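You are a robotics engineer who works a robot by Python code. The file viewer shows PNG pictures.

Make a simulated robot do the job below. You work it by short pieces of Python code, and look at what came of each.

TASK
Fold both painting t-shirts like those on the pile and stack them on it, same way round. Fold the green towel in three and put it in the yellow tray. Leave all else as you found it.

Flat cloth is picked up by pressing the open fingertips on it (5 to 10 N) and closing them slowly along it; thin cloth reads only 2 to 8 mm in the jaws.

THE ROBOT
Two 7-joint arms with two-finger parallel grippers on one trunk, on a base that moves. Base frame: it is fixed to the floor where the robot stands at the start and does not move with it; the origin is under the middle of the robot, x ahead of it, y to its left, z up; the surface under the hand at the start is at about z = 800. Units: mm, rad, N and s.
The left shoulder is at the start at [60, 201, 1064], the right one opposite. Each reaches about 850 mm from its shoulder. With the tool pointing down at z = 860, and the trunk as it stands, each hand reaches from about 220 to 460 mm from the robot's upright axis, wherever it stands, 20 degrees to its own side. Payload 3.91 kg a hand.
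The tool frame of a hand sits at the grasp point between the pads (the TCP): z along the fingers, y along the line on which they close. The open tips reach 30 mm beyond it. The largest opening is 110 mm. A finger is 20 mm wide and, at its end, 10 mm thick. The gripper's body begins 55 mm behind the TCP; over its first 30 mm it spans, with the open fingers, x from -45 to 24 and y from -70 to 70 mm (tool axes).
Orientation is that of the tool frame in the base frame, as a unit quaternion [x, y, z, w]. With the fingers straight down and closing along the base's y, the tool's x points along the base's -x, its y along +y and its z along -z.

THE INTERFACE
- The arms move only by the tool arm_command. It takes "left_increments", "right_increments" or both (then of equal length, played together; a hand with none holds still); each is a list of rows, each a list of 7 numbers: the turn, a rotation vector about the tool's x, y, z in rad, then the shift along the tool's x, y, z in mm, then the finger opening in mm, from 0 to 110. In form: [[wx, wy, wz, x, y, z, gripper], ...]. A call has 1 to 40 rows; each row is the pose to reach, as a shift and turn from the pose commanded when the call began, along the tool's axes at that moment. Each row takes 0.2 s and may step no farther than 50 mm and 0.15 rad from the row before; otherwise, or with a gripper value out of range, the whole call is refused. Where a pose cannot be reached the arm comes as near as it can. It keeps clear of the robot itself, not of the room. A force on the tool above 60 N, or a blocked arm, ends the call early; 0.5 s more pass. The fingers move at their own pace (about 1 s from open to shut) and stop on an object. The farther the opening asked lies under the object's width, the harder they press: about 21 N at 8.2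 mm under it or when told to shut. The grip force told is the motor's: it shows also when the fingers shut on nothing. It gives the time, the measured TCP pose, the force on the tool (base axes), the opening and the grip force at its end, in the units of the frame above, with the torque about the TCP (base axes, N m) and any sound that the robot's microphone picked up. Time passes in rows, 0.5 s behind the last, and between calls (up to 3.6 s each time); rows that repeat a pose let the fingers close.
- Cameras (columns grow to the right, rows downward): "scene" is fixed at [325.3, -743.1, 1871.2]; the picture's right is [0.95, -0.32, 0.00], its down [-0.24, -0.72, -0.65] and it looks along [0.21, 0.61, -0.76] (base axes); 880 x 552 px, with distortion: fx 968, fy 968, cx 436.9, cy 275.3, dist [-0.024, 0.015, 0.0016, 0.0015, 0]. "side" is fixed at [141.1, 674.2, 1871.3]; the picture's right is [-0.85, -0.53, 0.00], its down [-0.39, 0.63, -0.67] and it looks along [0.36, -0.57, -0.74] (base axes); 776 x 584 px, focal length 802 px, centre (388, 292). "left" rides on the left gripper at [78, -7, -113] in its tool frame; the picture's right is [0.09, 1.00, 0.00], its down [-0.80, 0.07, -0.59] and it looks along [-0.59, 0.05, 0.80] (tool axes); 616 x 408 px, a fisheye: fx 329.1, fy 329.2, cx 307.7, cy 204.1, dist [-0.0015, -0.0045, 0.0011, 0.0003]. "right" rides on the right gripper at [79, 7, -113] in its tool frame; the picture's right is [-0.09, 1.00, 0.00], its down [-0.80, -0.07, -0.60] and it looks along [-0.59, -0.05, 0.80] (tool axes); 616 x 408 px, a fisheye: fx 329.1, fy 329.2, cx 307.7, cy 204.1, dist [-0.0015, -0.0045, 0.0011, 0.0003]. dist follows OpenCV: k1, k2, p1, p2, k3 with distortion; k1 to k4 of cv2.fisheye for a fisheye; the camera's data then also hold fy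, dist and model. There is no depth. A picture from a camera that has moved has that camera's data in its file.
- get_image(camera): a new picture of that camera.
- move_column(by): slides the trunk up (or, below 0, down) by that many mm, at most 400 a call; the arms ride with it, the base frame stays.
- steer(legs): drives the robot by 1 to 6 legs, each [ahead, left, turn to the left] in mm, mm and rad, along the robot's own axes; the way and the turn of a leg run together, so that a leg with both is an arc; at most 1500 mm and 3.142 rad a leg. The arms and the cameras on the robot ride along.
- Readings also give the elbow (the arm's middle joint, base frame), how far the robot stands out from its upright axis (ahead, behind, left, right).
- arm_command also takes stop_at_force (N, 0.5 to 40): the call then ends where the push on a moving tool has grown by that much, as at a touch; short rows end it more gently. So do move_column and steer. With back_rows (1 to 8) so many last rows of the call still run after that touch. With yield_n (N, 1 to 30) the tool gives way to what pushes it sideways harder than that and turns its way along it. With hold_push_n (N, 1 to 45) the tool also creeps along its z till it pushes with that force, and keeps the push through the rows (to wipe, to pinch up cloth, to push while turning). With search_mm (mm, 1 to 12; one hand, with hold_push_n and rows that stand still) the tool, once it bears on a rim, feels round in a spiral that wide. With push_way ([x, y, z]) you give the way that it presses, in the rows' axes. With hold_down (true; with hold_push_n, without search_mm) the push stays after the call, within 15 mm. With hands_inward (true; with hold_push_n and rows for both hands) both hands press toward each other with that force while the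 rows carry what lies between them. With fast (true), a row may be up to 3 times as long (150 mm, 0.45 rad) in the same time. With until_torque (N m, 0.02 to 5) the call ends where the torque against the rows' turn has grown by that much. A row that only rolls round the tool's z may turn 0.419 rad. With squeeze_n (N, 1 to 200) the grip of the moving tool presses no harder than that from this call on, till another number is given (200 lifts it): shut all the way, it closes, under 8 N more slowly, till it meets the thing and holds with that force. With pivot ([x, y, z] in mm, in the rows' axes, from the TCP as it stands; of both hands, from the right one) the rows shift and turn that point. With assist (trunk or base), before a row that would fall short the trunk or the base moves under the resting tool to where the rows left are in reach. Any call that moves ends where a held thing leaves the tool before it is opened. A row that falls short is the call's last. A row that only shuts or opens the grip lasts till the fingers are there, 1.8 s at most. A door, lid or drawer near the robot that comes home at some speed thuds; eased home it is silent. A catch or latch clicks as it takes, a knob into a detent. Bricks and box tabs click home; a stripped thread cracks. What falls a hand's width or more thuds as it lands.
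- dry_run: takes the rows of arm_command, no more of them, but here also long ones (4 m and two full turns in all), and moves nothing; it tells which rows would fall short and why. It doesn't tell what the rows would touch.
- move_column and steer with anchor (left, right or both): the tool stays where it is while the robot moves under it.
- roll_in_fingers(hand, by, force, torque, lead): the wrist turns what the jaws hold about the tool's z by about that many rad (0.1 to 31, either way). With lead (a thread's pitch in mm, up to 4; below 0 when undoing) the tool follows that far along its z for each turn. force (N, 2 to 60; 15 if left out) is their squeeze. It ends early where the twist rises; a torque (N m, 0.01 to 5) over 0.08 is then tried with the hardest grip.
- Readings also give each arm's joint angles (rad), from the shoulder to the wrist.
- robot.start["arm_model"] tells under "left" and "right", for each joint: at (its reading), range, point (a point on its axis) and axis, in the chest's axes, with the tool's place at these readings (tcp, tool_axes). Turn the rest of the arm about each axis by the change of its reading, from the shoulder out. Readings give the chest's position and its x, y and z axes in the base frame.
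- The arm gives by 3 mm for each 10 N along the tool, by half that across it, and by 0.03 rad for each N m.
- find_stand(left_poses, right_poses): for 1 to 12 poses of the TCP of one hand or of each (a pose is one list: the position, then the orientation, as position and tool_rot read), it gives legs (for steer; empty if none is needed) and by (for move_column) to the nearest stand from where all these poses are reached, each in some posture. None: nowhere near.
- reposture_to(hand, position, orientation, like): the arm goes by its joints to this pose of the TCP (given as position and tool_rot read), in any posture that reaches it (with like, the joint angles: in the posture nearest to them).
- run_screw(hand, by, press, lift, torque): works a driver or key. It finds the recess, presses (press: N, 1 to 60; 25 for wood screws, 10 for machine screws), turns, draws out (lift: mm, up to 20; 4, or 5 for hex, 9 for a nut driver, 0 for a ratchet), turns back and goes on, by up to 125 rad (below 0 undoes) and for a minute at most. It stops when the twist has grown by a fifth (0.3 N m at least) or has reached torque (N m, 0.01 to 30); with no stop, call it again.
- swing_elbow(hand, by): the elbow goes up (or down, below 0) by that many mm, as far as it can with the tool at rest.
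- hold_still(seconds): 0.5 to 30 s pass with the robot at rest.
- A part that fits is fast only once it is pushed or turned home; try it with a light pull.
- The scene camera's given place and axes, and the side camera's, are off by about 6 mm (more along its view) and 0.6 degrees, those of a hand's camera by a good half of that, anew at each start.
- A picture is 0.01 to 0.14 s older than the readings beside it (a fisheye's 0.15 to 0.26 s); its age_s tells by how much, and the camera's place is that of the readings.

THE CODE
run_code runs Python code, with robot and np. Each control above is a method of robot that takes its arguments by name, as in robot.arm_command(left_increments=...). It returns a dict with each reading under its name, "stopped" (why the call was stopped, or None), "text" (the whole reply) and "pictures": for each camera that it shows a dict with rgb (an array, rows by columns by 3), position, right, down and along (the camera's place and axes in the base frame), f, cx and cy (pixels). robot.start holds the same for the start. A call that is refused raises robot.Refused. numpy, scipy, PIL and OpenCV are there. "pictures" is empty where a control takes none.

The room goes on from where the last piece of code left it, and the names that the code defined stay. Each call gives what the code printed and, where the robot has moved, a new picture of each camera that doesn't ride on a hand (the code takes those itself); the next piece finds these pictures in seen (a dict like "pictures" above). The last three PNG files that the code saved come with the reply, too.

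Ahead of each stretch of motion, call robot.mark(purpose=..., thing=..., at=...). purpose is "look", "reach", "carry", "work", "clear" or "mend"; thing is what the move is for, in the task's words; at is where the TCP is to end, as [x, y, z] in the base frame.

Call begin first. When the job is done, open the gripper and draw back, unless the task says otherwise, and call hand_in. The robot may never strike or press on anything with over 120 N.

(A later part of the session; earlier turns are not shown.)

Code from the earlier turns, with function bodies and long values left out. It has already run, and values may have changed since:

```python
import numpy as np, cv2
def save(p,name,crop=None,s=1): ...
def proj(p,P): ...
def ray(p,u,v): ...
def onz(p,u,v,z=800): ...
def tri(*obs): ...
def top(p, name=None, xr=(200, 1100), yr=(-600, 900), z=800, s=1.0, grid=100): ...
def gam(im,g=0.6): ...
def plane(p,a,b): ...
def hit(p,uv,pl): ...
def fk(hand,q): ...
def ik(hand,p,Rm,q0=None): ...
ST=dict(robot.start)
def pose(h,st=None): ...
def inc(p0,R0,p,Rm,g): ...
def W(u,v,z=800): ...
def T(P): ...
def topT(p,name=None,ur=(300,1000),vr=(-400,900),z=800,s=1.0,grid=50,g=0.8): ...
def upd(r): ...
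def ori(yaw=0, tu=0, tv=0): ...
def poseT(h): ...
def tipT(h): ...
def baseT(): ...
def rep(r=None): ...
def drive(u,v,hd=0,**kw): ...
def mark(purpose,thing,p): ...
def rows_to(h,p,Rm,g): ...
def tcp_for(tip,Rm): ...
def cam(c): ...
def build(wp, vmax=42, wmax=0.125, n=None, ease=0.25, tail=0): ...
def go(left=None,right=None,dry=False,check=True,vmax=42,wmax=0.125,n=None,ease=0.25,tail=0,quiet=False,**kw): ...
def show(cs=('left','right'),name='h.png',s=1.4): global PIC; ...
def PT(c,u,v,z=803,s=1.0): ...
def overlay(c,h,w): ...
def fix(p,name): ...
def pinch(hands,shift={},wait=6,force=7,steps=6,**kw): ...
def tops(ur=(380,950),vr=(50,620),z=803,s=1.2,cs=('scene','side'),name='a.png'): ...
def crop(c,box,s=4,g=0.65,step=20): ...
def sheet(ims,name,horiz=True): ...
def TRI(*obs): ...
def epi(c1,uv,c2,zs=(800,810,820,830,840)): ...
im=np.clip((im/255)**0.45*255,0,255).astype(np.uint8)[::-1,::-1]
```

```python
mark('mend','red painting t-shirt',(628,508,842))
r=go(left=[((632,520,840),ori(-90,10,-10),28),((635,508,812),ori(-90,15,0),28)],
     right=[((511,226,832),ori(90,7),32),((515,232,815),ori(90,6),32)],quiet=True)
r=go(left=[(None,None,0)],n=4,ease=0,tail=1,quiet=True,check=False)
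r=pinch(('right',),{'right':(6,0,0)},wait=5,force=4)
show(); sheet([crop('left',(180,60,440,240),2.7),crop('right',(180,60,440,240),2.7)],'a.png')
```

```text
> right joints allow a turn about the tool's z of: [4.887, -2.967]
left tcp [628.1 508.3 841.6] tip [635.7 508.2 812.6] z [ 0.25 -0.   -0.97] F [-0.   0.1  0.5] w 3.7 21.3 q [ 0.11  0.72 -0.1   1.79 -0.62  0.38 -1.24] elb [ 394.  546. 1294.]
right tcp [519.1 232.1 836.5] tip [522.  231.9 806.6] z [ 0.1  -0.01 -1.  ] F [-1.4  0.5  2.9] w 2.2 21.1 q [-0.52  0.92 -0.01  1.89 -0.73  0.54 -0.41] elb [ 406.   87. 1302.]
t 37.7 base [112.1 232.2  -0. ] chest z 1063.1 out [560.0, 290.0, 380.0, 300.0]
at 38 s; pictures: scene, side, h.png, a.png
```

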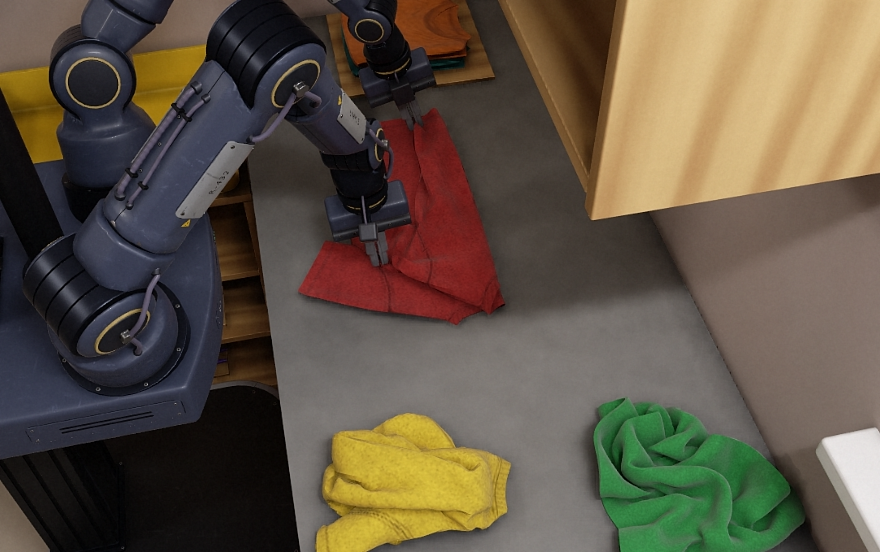

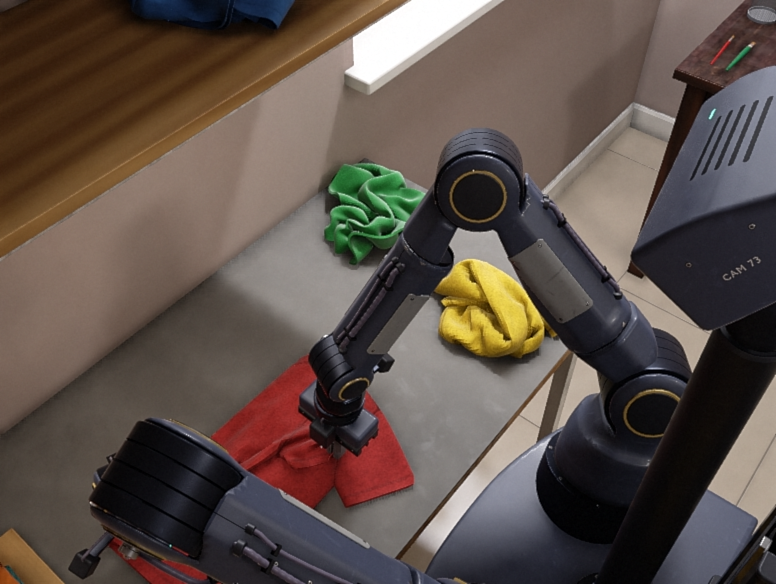

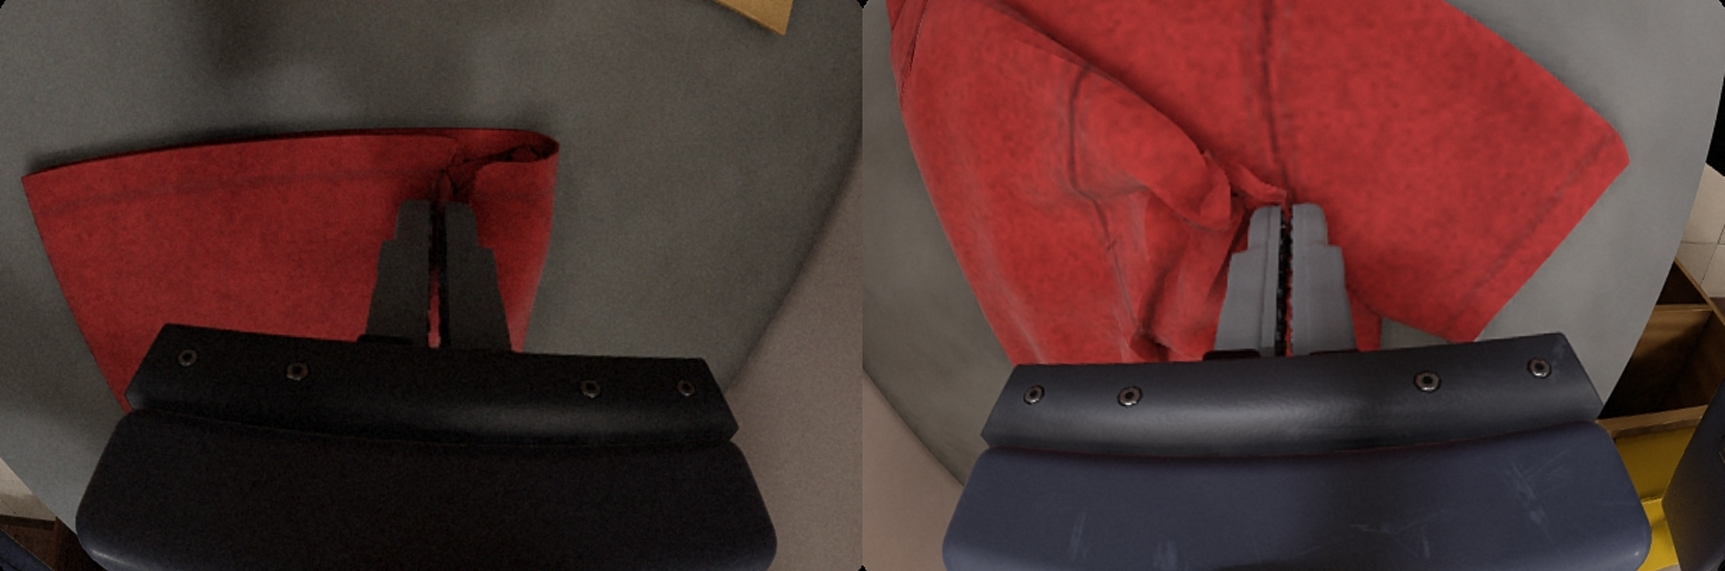

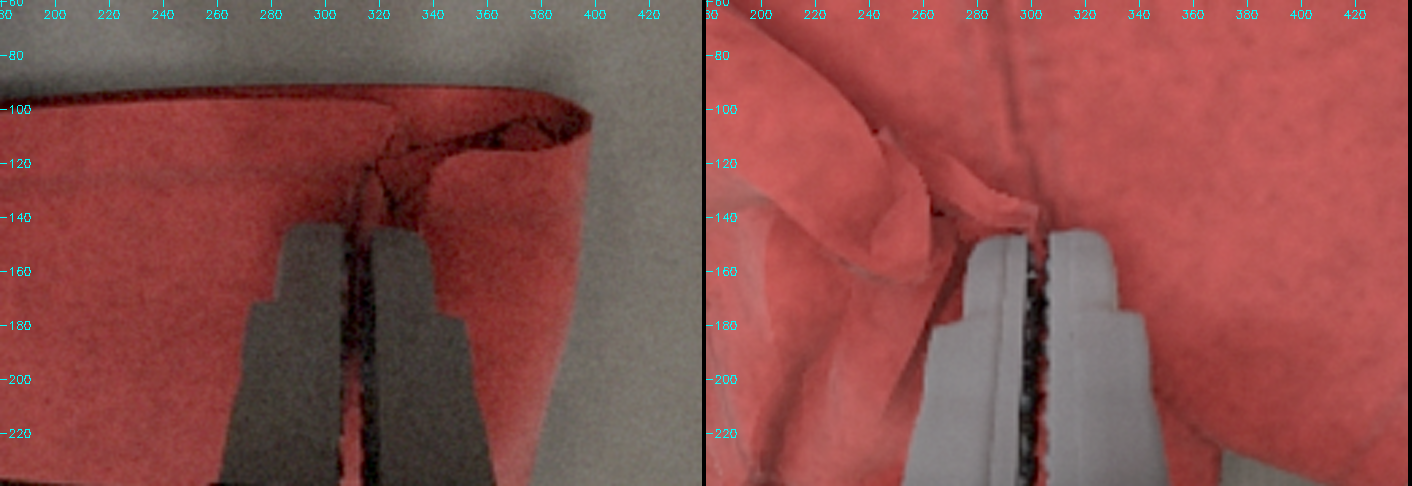

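```python
mark('mend','red painting t-shirt',(672,510,945))
r=go(left=[((640,509,850),ori(-90,15),0),((675,510,915),ori(-90,12),0)],
     right=[((545,226,880),ori(90,12),0),((660,212,1005),ori(90,15),0)])
show(); sheet([crop('side',(60,330,420,584),3.2,g=0.8),crop('scene',(360,40,560,330),3)],'a.png')
```

```text
> left joints allow a turn about the tool's z of: [1.92, -5.411]
  > right joints allow a turn about the tool's z of: [4.887, -2.443]
left tcp [668.1 508.4 943.9] tip [674.5 508.5 914.6] z [ 0.21  0.   -0.98] F [-0.5  0.  -0.3] w 3.7 20.5 q [ 0.11  0.61  0.03  1.56 -0.5   0.78 -1.36] elb [ 365.  551. 1317.]
right tcp [ 650.7  211.1 1033.8] tip [ 658.5  211.2 1004.8] z [ 0.26  0.   -0.97] F [-0.4 -0.1  0.1] w 2.2 21.8 q [-0.42  0.68  0.1   1.45 -0.59  1.02 -0.8 ] elb [ 366.   25. 1340.]
t 39.7 base [112.  232.2  -0. ] chest z 1063.0 out [600.0, 290.0, 380.0, 290.0]
at 41 s; pictures: scene, side, h.png, a.png
```

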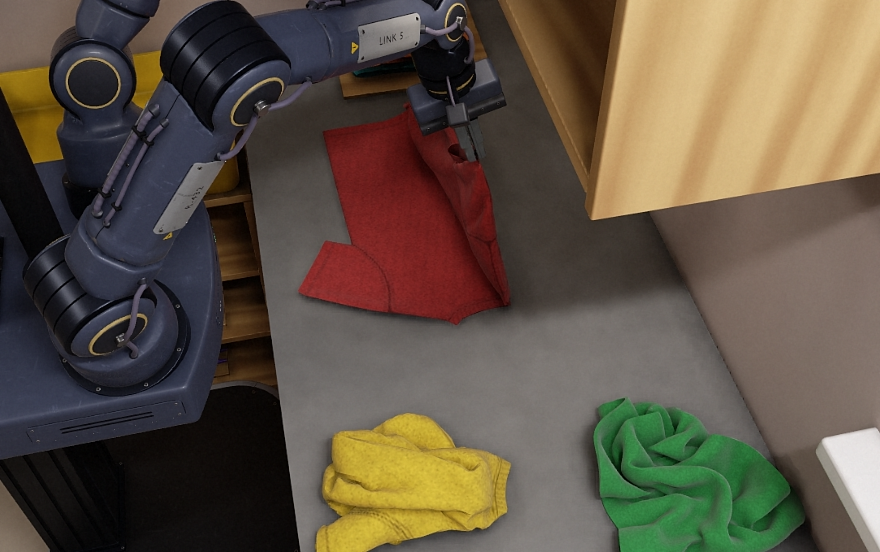

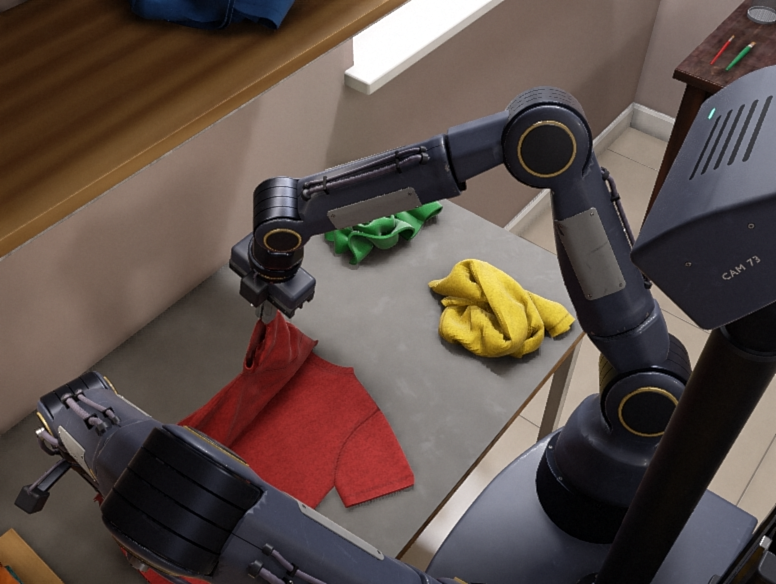

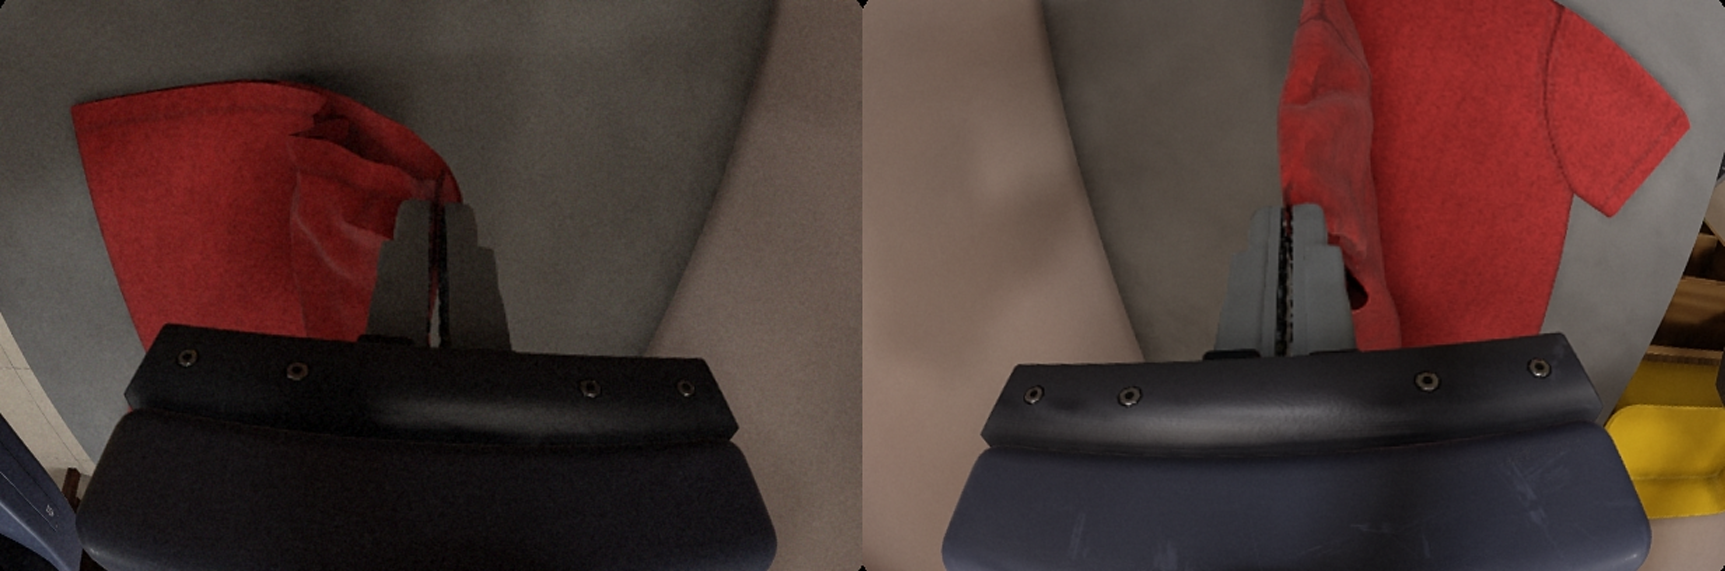

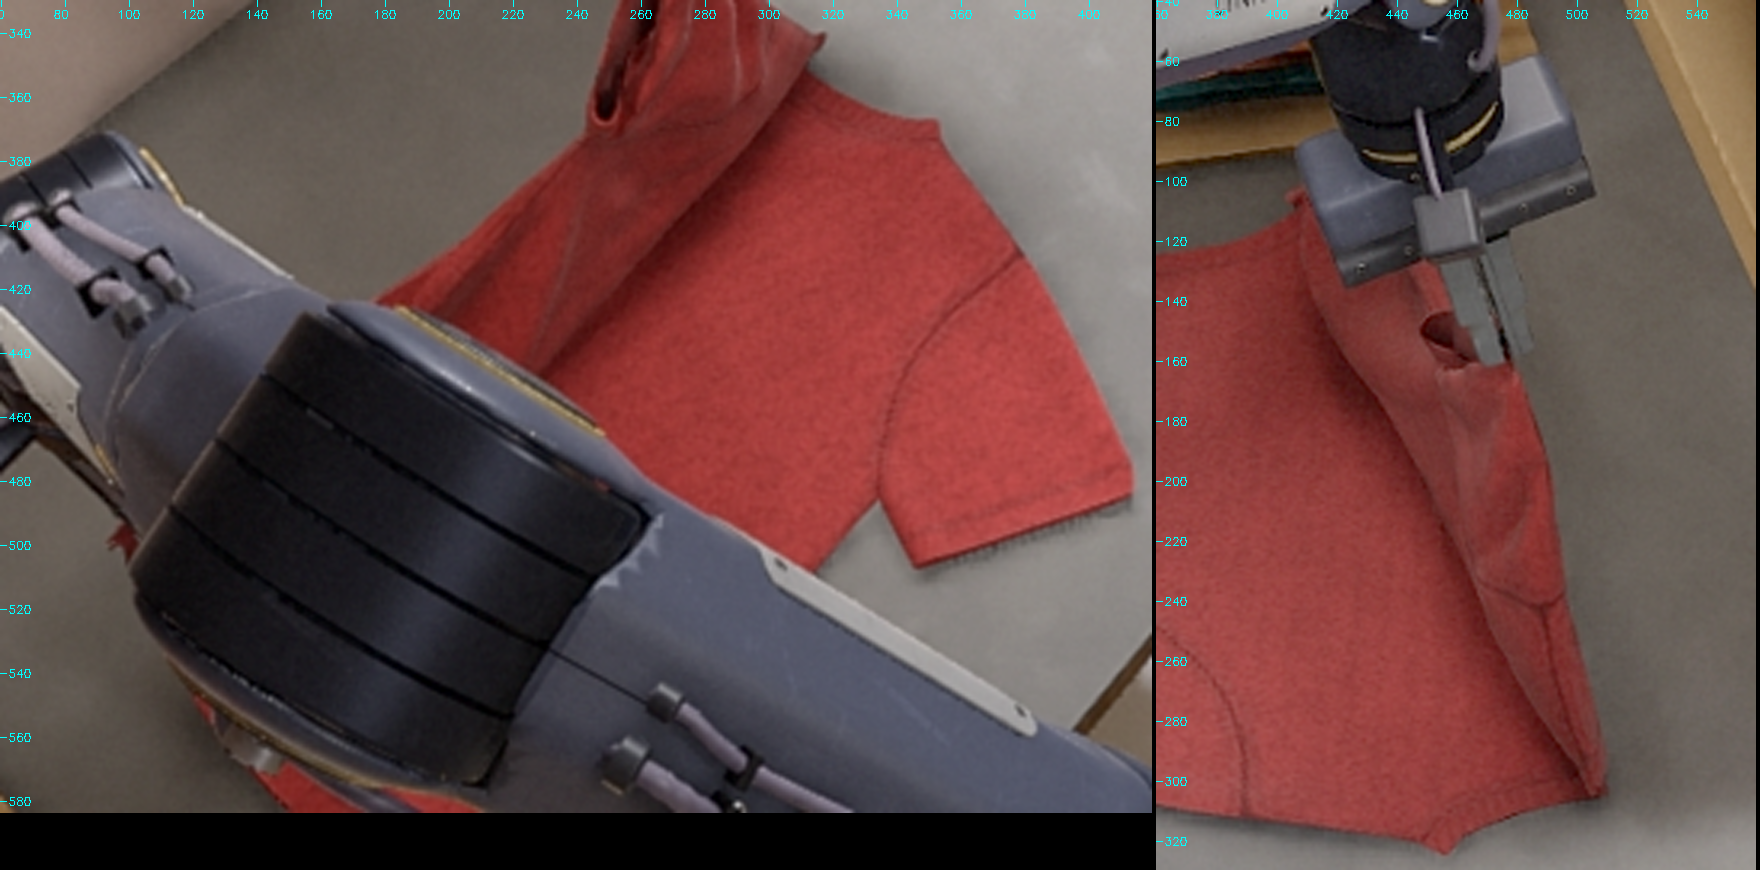

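```python
sheet([crop('left',(150,40,370,250),5,g=0.5)],'a.png')
```

```text
at 41 s; pictures: a.png
```

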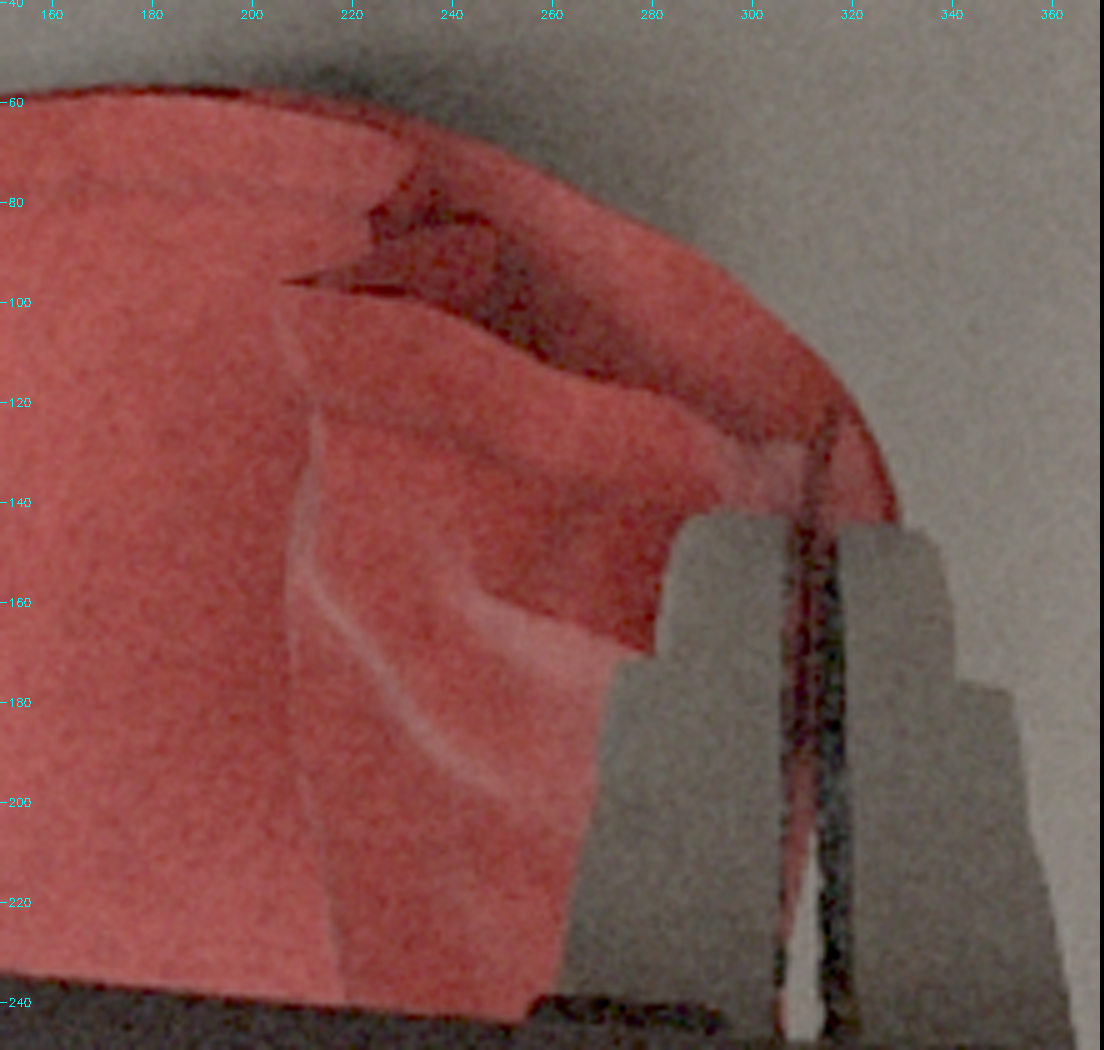

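```python
mark('mend','red painting t-shirt',(748,510,880))
r=go(left=[((718,509,875),ori(-90,6),0),((750,509,820),ori(-90,0),0),((752,509,816),ori(-90,0),30),((752,520,850),ori(-90,0,-8),34)],
     right=[((740,208,975),ori(90,15),0),((812,206,915),ori(90,14),0),((814,206,913),ori(90,14),0),((816,206,911),ori(90,14),0)],vmax=32)
show(); sheet([crop('left',(130,20,450,240),4,g=0.5)],'a.png')
```

```text
> left joints allow a turn about the tool's z of: [1.571, -5.061]
  > right joints allow a turn about the tool's z of: [4.363, -1.92]
left tcp [752.5 524.4 880.1] tip [752.4 520.3 850.4] z [-0.   -0.14 -0.99] F [-0.1  0.3  0. ] w 33.8 0.0 q [ 0.23  1.05  0.14  0.88 -0.35  1.2  -1.61] elb [ 459.  557. 1199.]
right tcp [809.1 205.9 941.2] tip [816.6 205.9 912.1] z [ 0.25  0.   -0.97] F [-0.2  0.3  0.3] w 2.2 21.4 q [-0.28  1.22  0.11  0.7  -0.56  1.14 -1.09] elb [ 478.   75. 1204.]
t 44.0 base [112.1 232.2  -0. ] chest z 1063.0 out [740.0, 290.0, 410.0, 290.0]
at 44 s; pictures: scene, side, h.png, a.png
```

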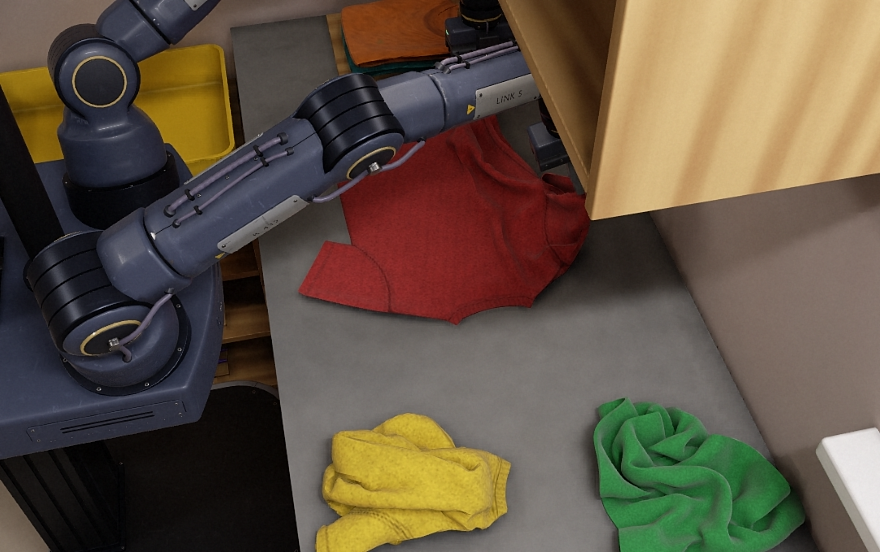

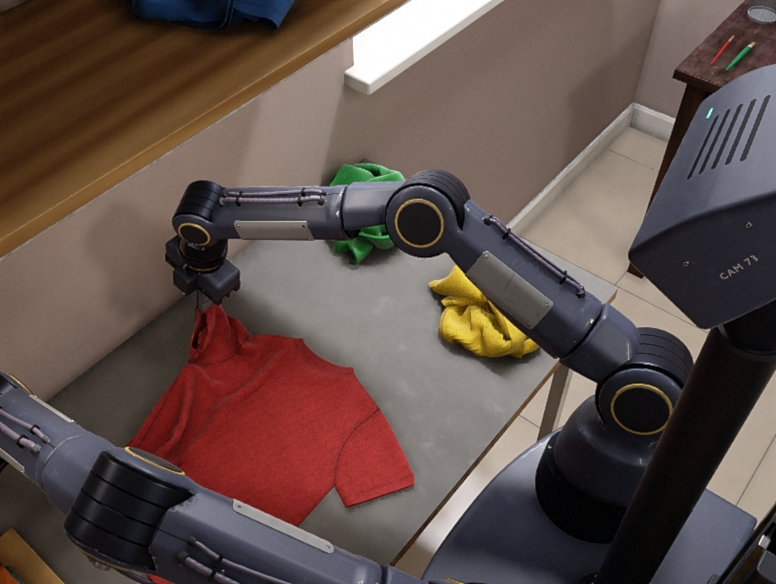

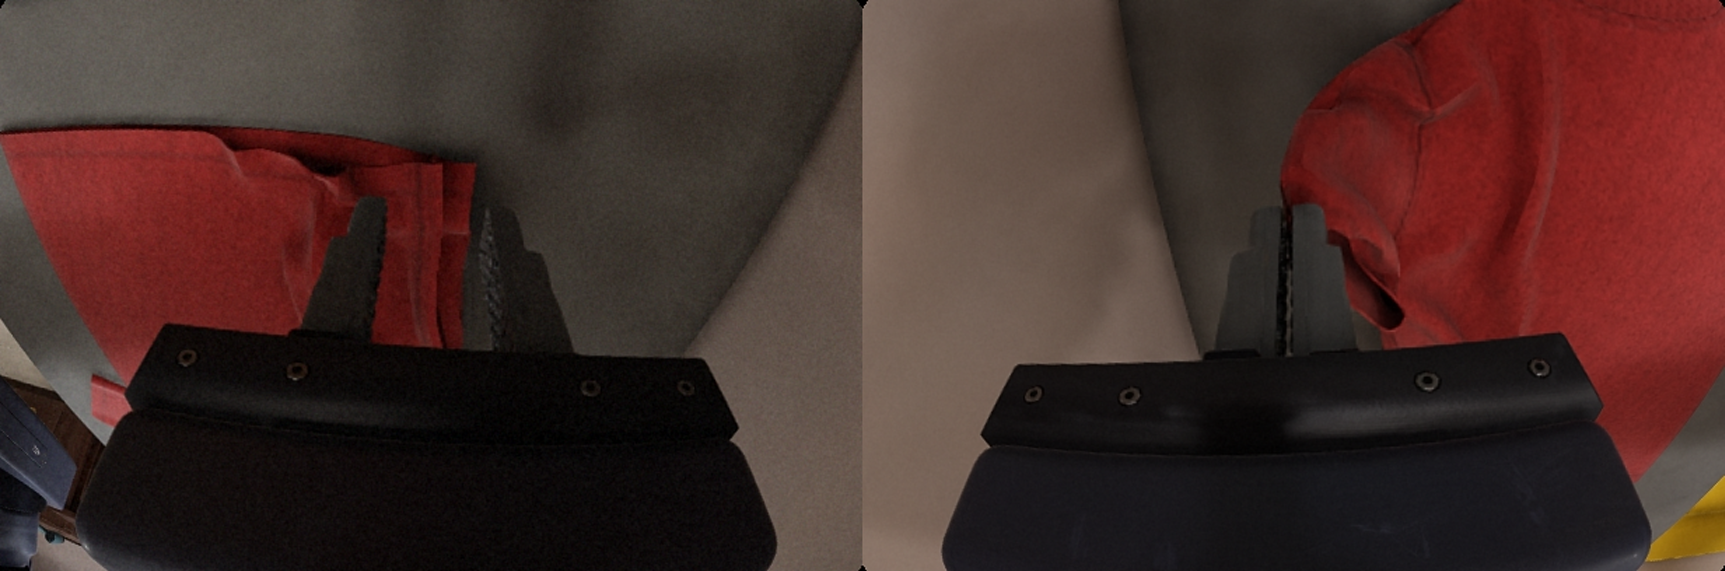

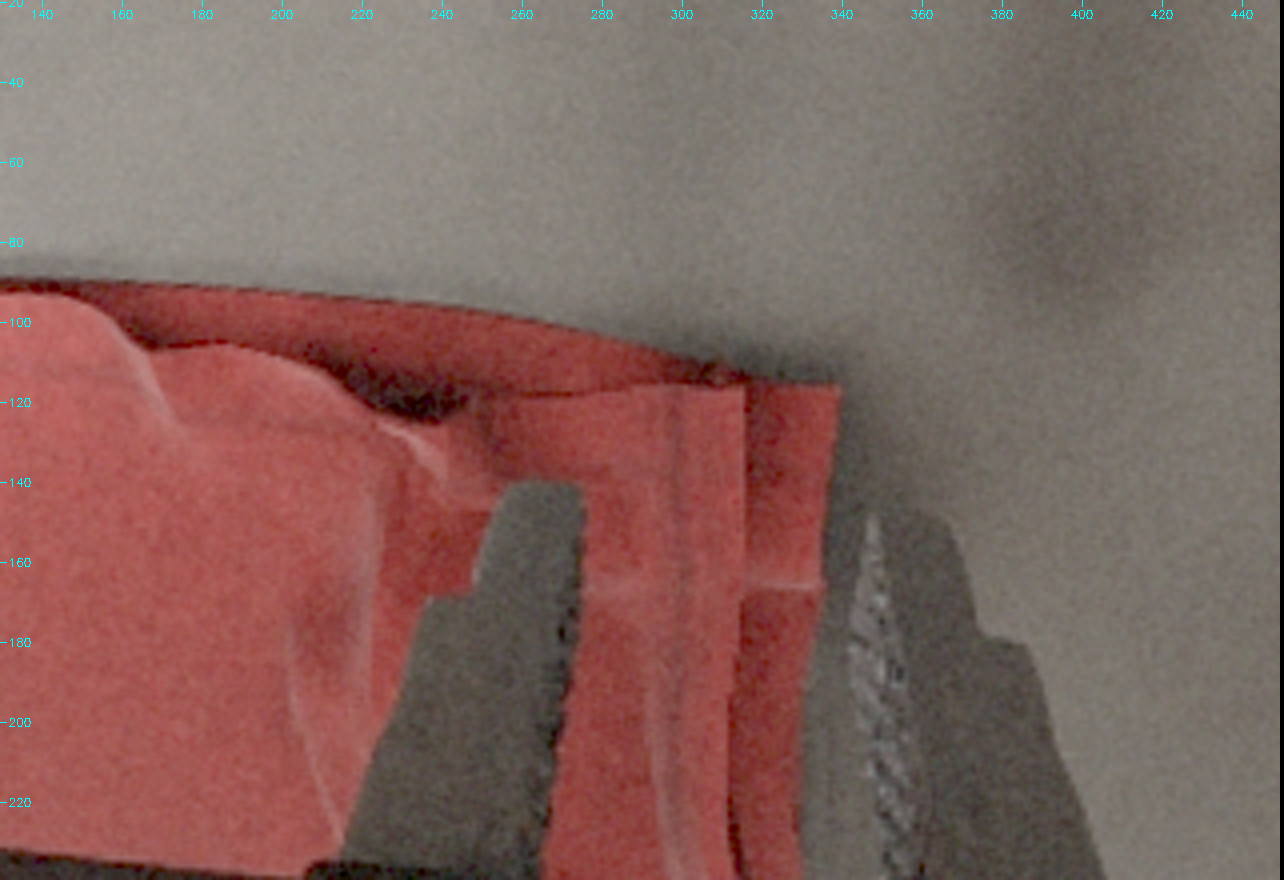

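```python
sheet([crop('scene',(430,100,600,260),6,g=0.55),crop('side',(120,330,280,460),4)],'a.png')
for nm,uv in (('seam',(298,116)),('r1',(316,116)),('r2',(339,116)),('seam2',(300,200)),('r1b',(312,200)),('r2b',(331,200))):
    print(nm,[ (PT('left',*uv,z).tolist(),np.round(proj(PIC['scene'],onz(PIC['left'],*uv,z))).tolist()) for z in (805,820,835)])
```

```text
seam [([742.9, 521.2, 805.0], [476.0, 112.0]), ([743.1, 529.6, 820.0], [475.0, 102.0]), ([743.3, 538.0, 835.0], [474.0, 92.0])]
r1 [([753.6, 522.2, 805.0], [482.0, 111.0]), ([752.9, 530.5, 820.0], [480.0, 101.0]), ([752.2, 538.8, 835.0], [479.0, 90.0])]
r2 [([767.4, 523.7, 805.0], [489.0, 109.0]), ([765.4, 531.8, 820.0], [487.0, 99.0]), ([763.5, 540.0, 835.0], [485.0, 89.0])]
seam2 [([748.6, 451.7, 805.0], [489.0, 138.0]), ([748.3, 466.0, 820.0], [487.0, 126.0]), ([748.0, 480.4, 835.0], [485.0, 113.0])]
r1b [([757.4, 452.6, 805.0], [494.0, 137.0]), ([756.3, 466.8, 820.0], [492.0, 125.0]), ([755.3, 481.1, 835.0], [489.0, 112.0])]
r2b [([771.2, 454.0, 805.0], [502.0, 135.0]), ([769.0, 468.1, 820.0], [499.0, 123.0]), ([766.7, 482.3, 835.0], [496.0, 111.0])]
at 44 s; pictures: a.png
```

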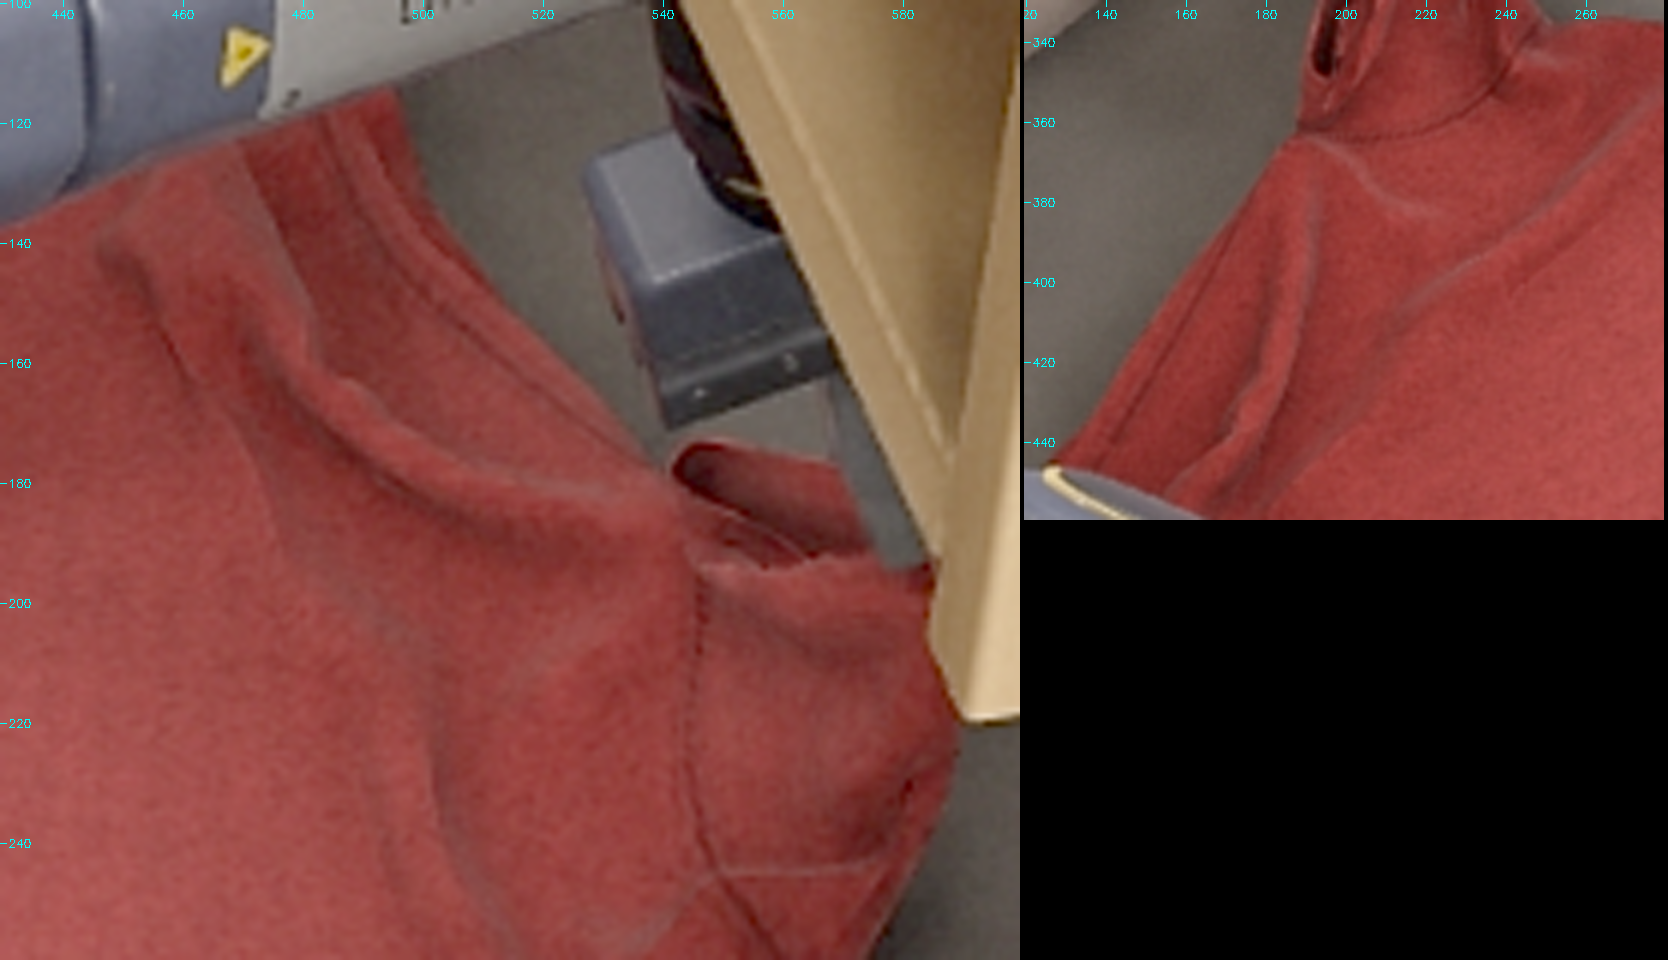

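```python
mark('mend','red painting t-shirt',(740,510,842))
r=go(left=[((741,510,820),ori(-90,0),24)],quiet=True)
r=pinch(('left',),wait=5,force=3.5,steps=5)
r=go(left=[((752,510,860),ori(-90,0),0),((790,511,845),ori(-90,0),0)],vmax=30)
show(); sheet([crop('left',(100,20,420,240),4,g=0.5)],'a.png')
```

```text
> left joints allow a turn about the tool's z of: [1.745, -5.061]
left tcp [741.2 510.2 833.5] tip [741.3 510.4 803.5] z [ 0.  0. -1.] F [-0.1  0.5  5. ] w 0.0 16.6 q [ 0.15  1.08  0.04  1.   -0.45  1.04 -1.48] elb [ 468.  534. 1196.]
right tcp [809.1 205.7 941.4] tip [816.6 205.7 912.3] z [ 0.25  0.   -0.97] F [-0.2 -0.   0.3] w 2.2 21.4 q [-0.28  1.22  0.11  0.69 -0.56  1.14 -1.09] elb [ 478.   75. 1203.]
t 49.6 base [112.1 232.2  -0. ] chest z 1063.1 out [740.0, 290.0, 380.0, 290.0]
  > left joints allow a turn about the tool's z of: [1.571, -4.887]
left tcp [789.  511.4 873. ] tip [788.8 511.2 843. ] z [-0.01 -0.01 -1.  ] F [-0.5  0.3 -0.2] w 0.0 16.8 q [ 0.13  1.2   0.07  0.63 -0.42  1.3  -1.57] elb [ 486.  516. 1164.]
right tcp [809.2 205.9 941.5] tip [816.7 205.9 912.4] z [ 0.25  0.   -0.97] F [0.1 0.1 0.3] w 2.2 21.5 q [-0.28  1.22  0.11  0.7  -0.56  1.14 -1.09] elb [ 478.   75. 1204.]
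t 51.0 base [112.1 232.2  -0. ] chest z 1063.1 out [740.0, 290.0, 380.0, 290.0]
at 51 s; pictures: scene, side, h.png, a.png
```

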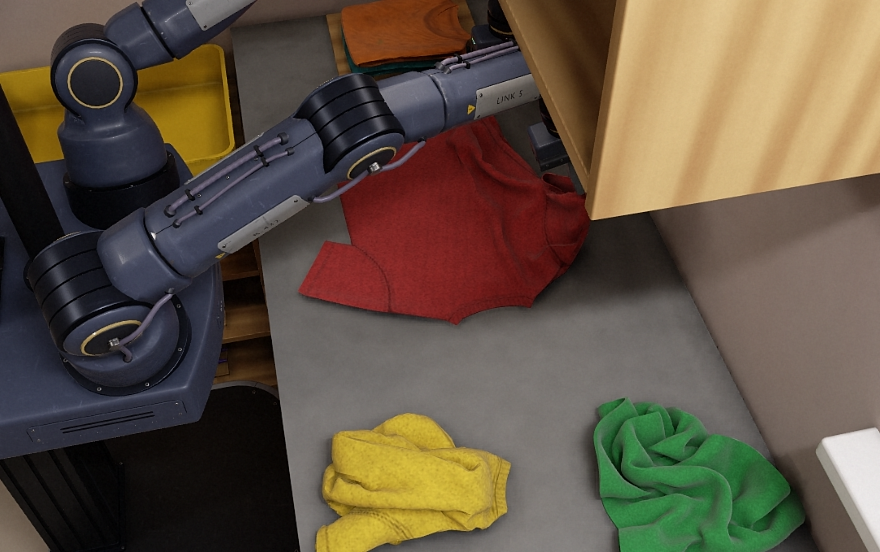

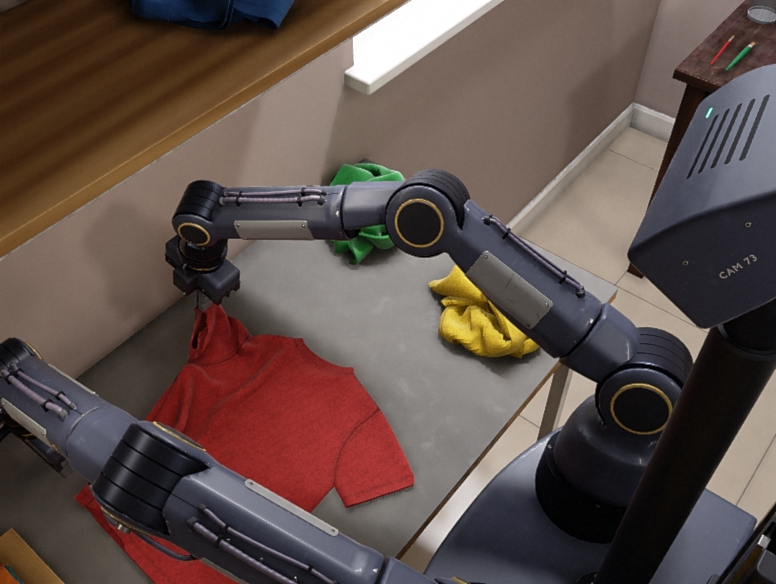

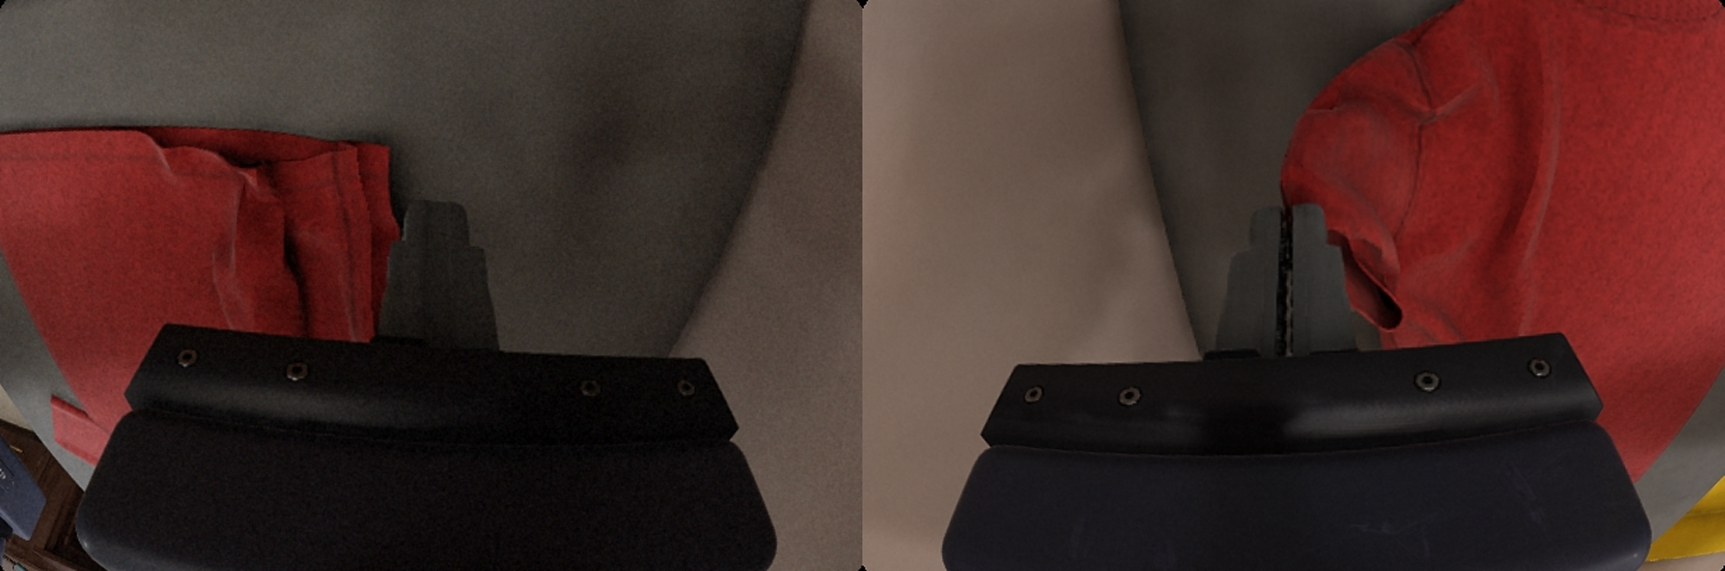

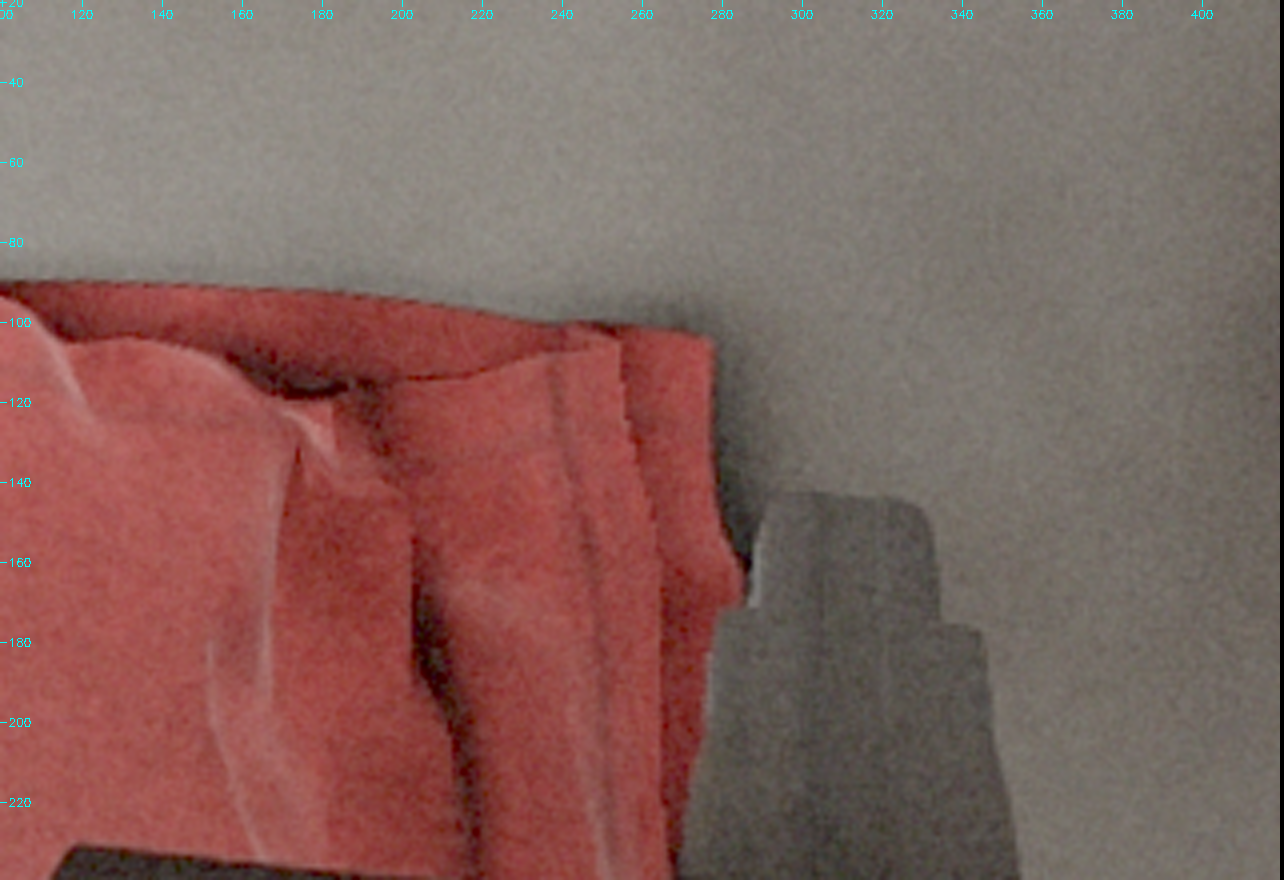

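```python
mark('mend','red painting t-shirt',(742,510,834))
r=go(left=[((752,510,835),ori(-90,0),34),((742,510,812),ori(-90,0),36)],quiet=True)
r=pinch(('left',),wait=5,force=6,steps=7)
if ST['left_width']>0.8:
    r=go(left=[((752,510,860),ori(-90,0),0),((785,511,850),ori(-90,0),0)],vmax=30)
show(); sheet([crop('left',(100,20,420,240),4,g=0.5)],'a.png')
```

```text
> left joints allow a turn about the tool's z of: [1.745, -5.061]
left tcp [742.2 509.8 833.1] tip [742.2 509.9 803.1] z [-0.  0. -1.] F [-1.1  0.7  5.9] w 5.0 2.7 q [ 0.15  1.09  0.04  1.   -0.45  1.05 -1.48] elb [ 469.  533. 1194.]
right tcp [809.  205.7 941.4] tip [816.5 205.7 912.3] z [ 0.25  0.   -0.97] F [ 0.1 -0.2  0.4] w 2.2 21.1 q [-0.28  1.22  0.11  0.69 -0.56  1.15 -1.09] elb [ 479.   75. 1203.]
t 61.6 base [112.1 232.2  -0. ] chest z 1063.1 out [740.0, 290.0, 380.0, 290.0]
  > left joints allow a turn about the tool's z of: [1.571, -4.887]
left tcp [784.4 510.7 877.2] tip [784.6 510.7 847.2] z [ 0. -0. -1.] F [0.1 0.1 0. ] w 2.5 21.1 q [ 0.12  1.17  0.06  0.69 -0.43  1.27 -1.55] elb [ 482.  518. 1175.]
right tcp [809.3 205.8 941.5] tip [816.8 205.8 912.4] z [ 0.25  0.   -0.97] F [-0.2 -0.2  0.4] w 2.2 20.7 q [-0.28  1.22  0.11  0.69 -0.56  1.14 -1.09] elb [ 478.   75. 1204.]
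t 63.0 base [112.1 232.2  -0. ] chest z 1063.1 out [740.0, 290.0, 380.0, 290.0]
at 63 s; pictures: scene, side, h.png, a.png
```

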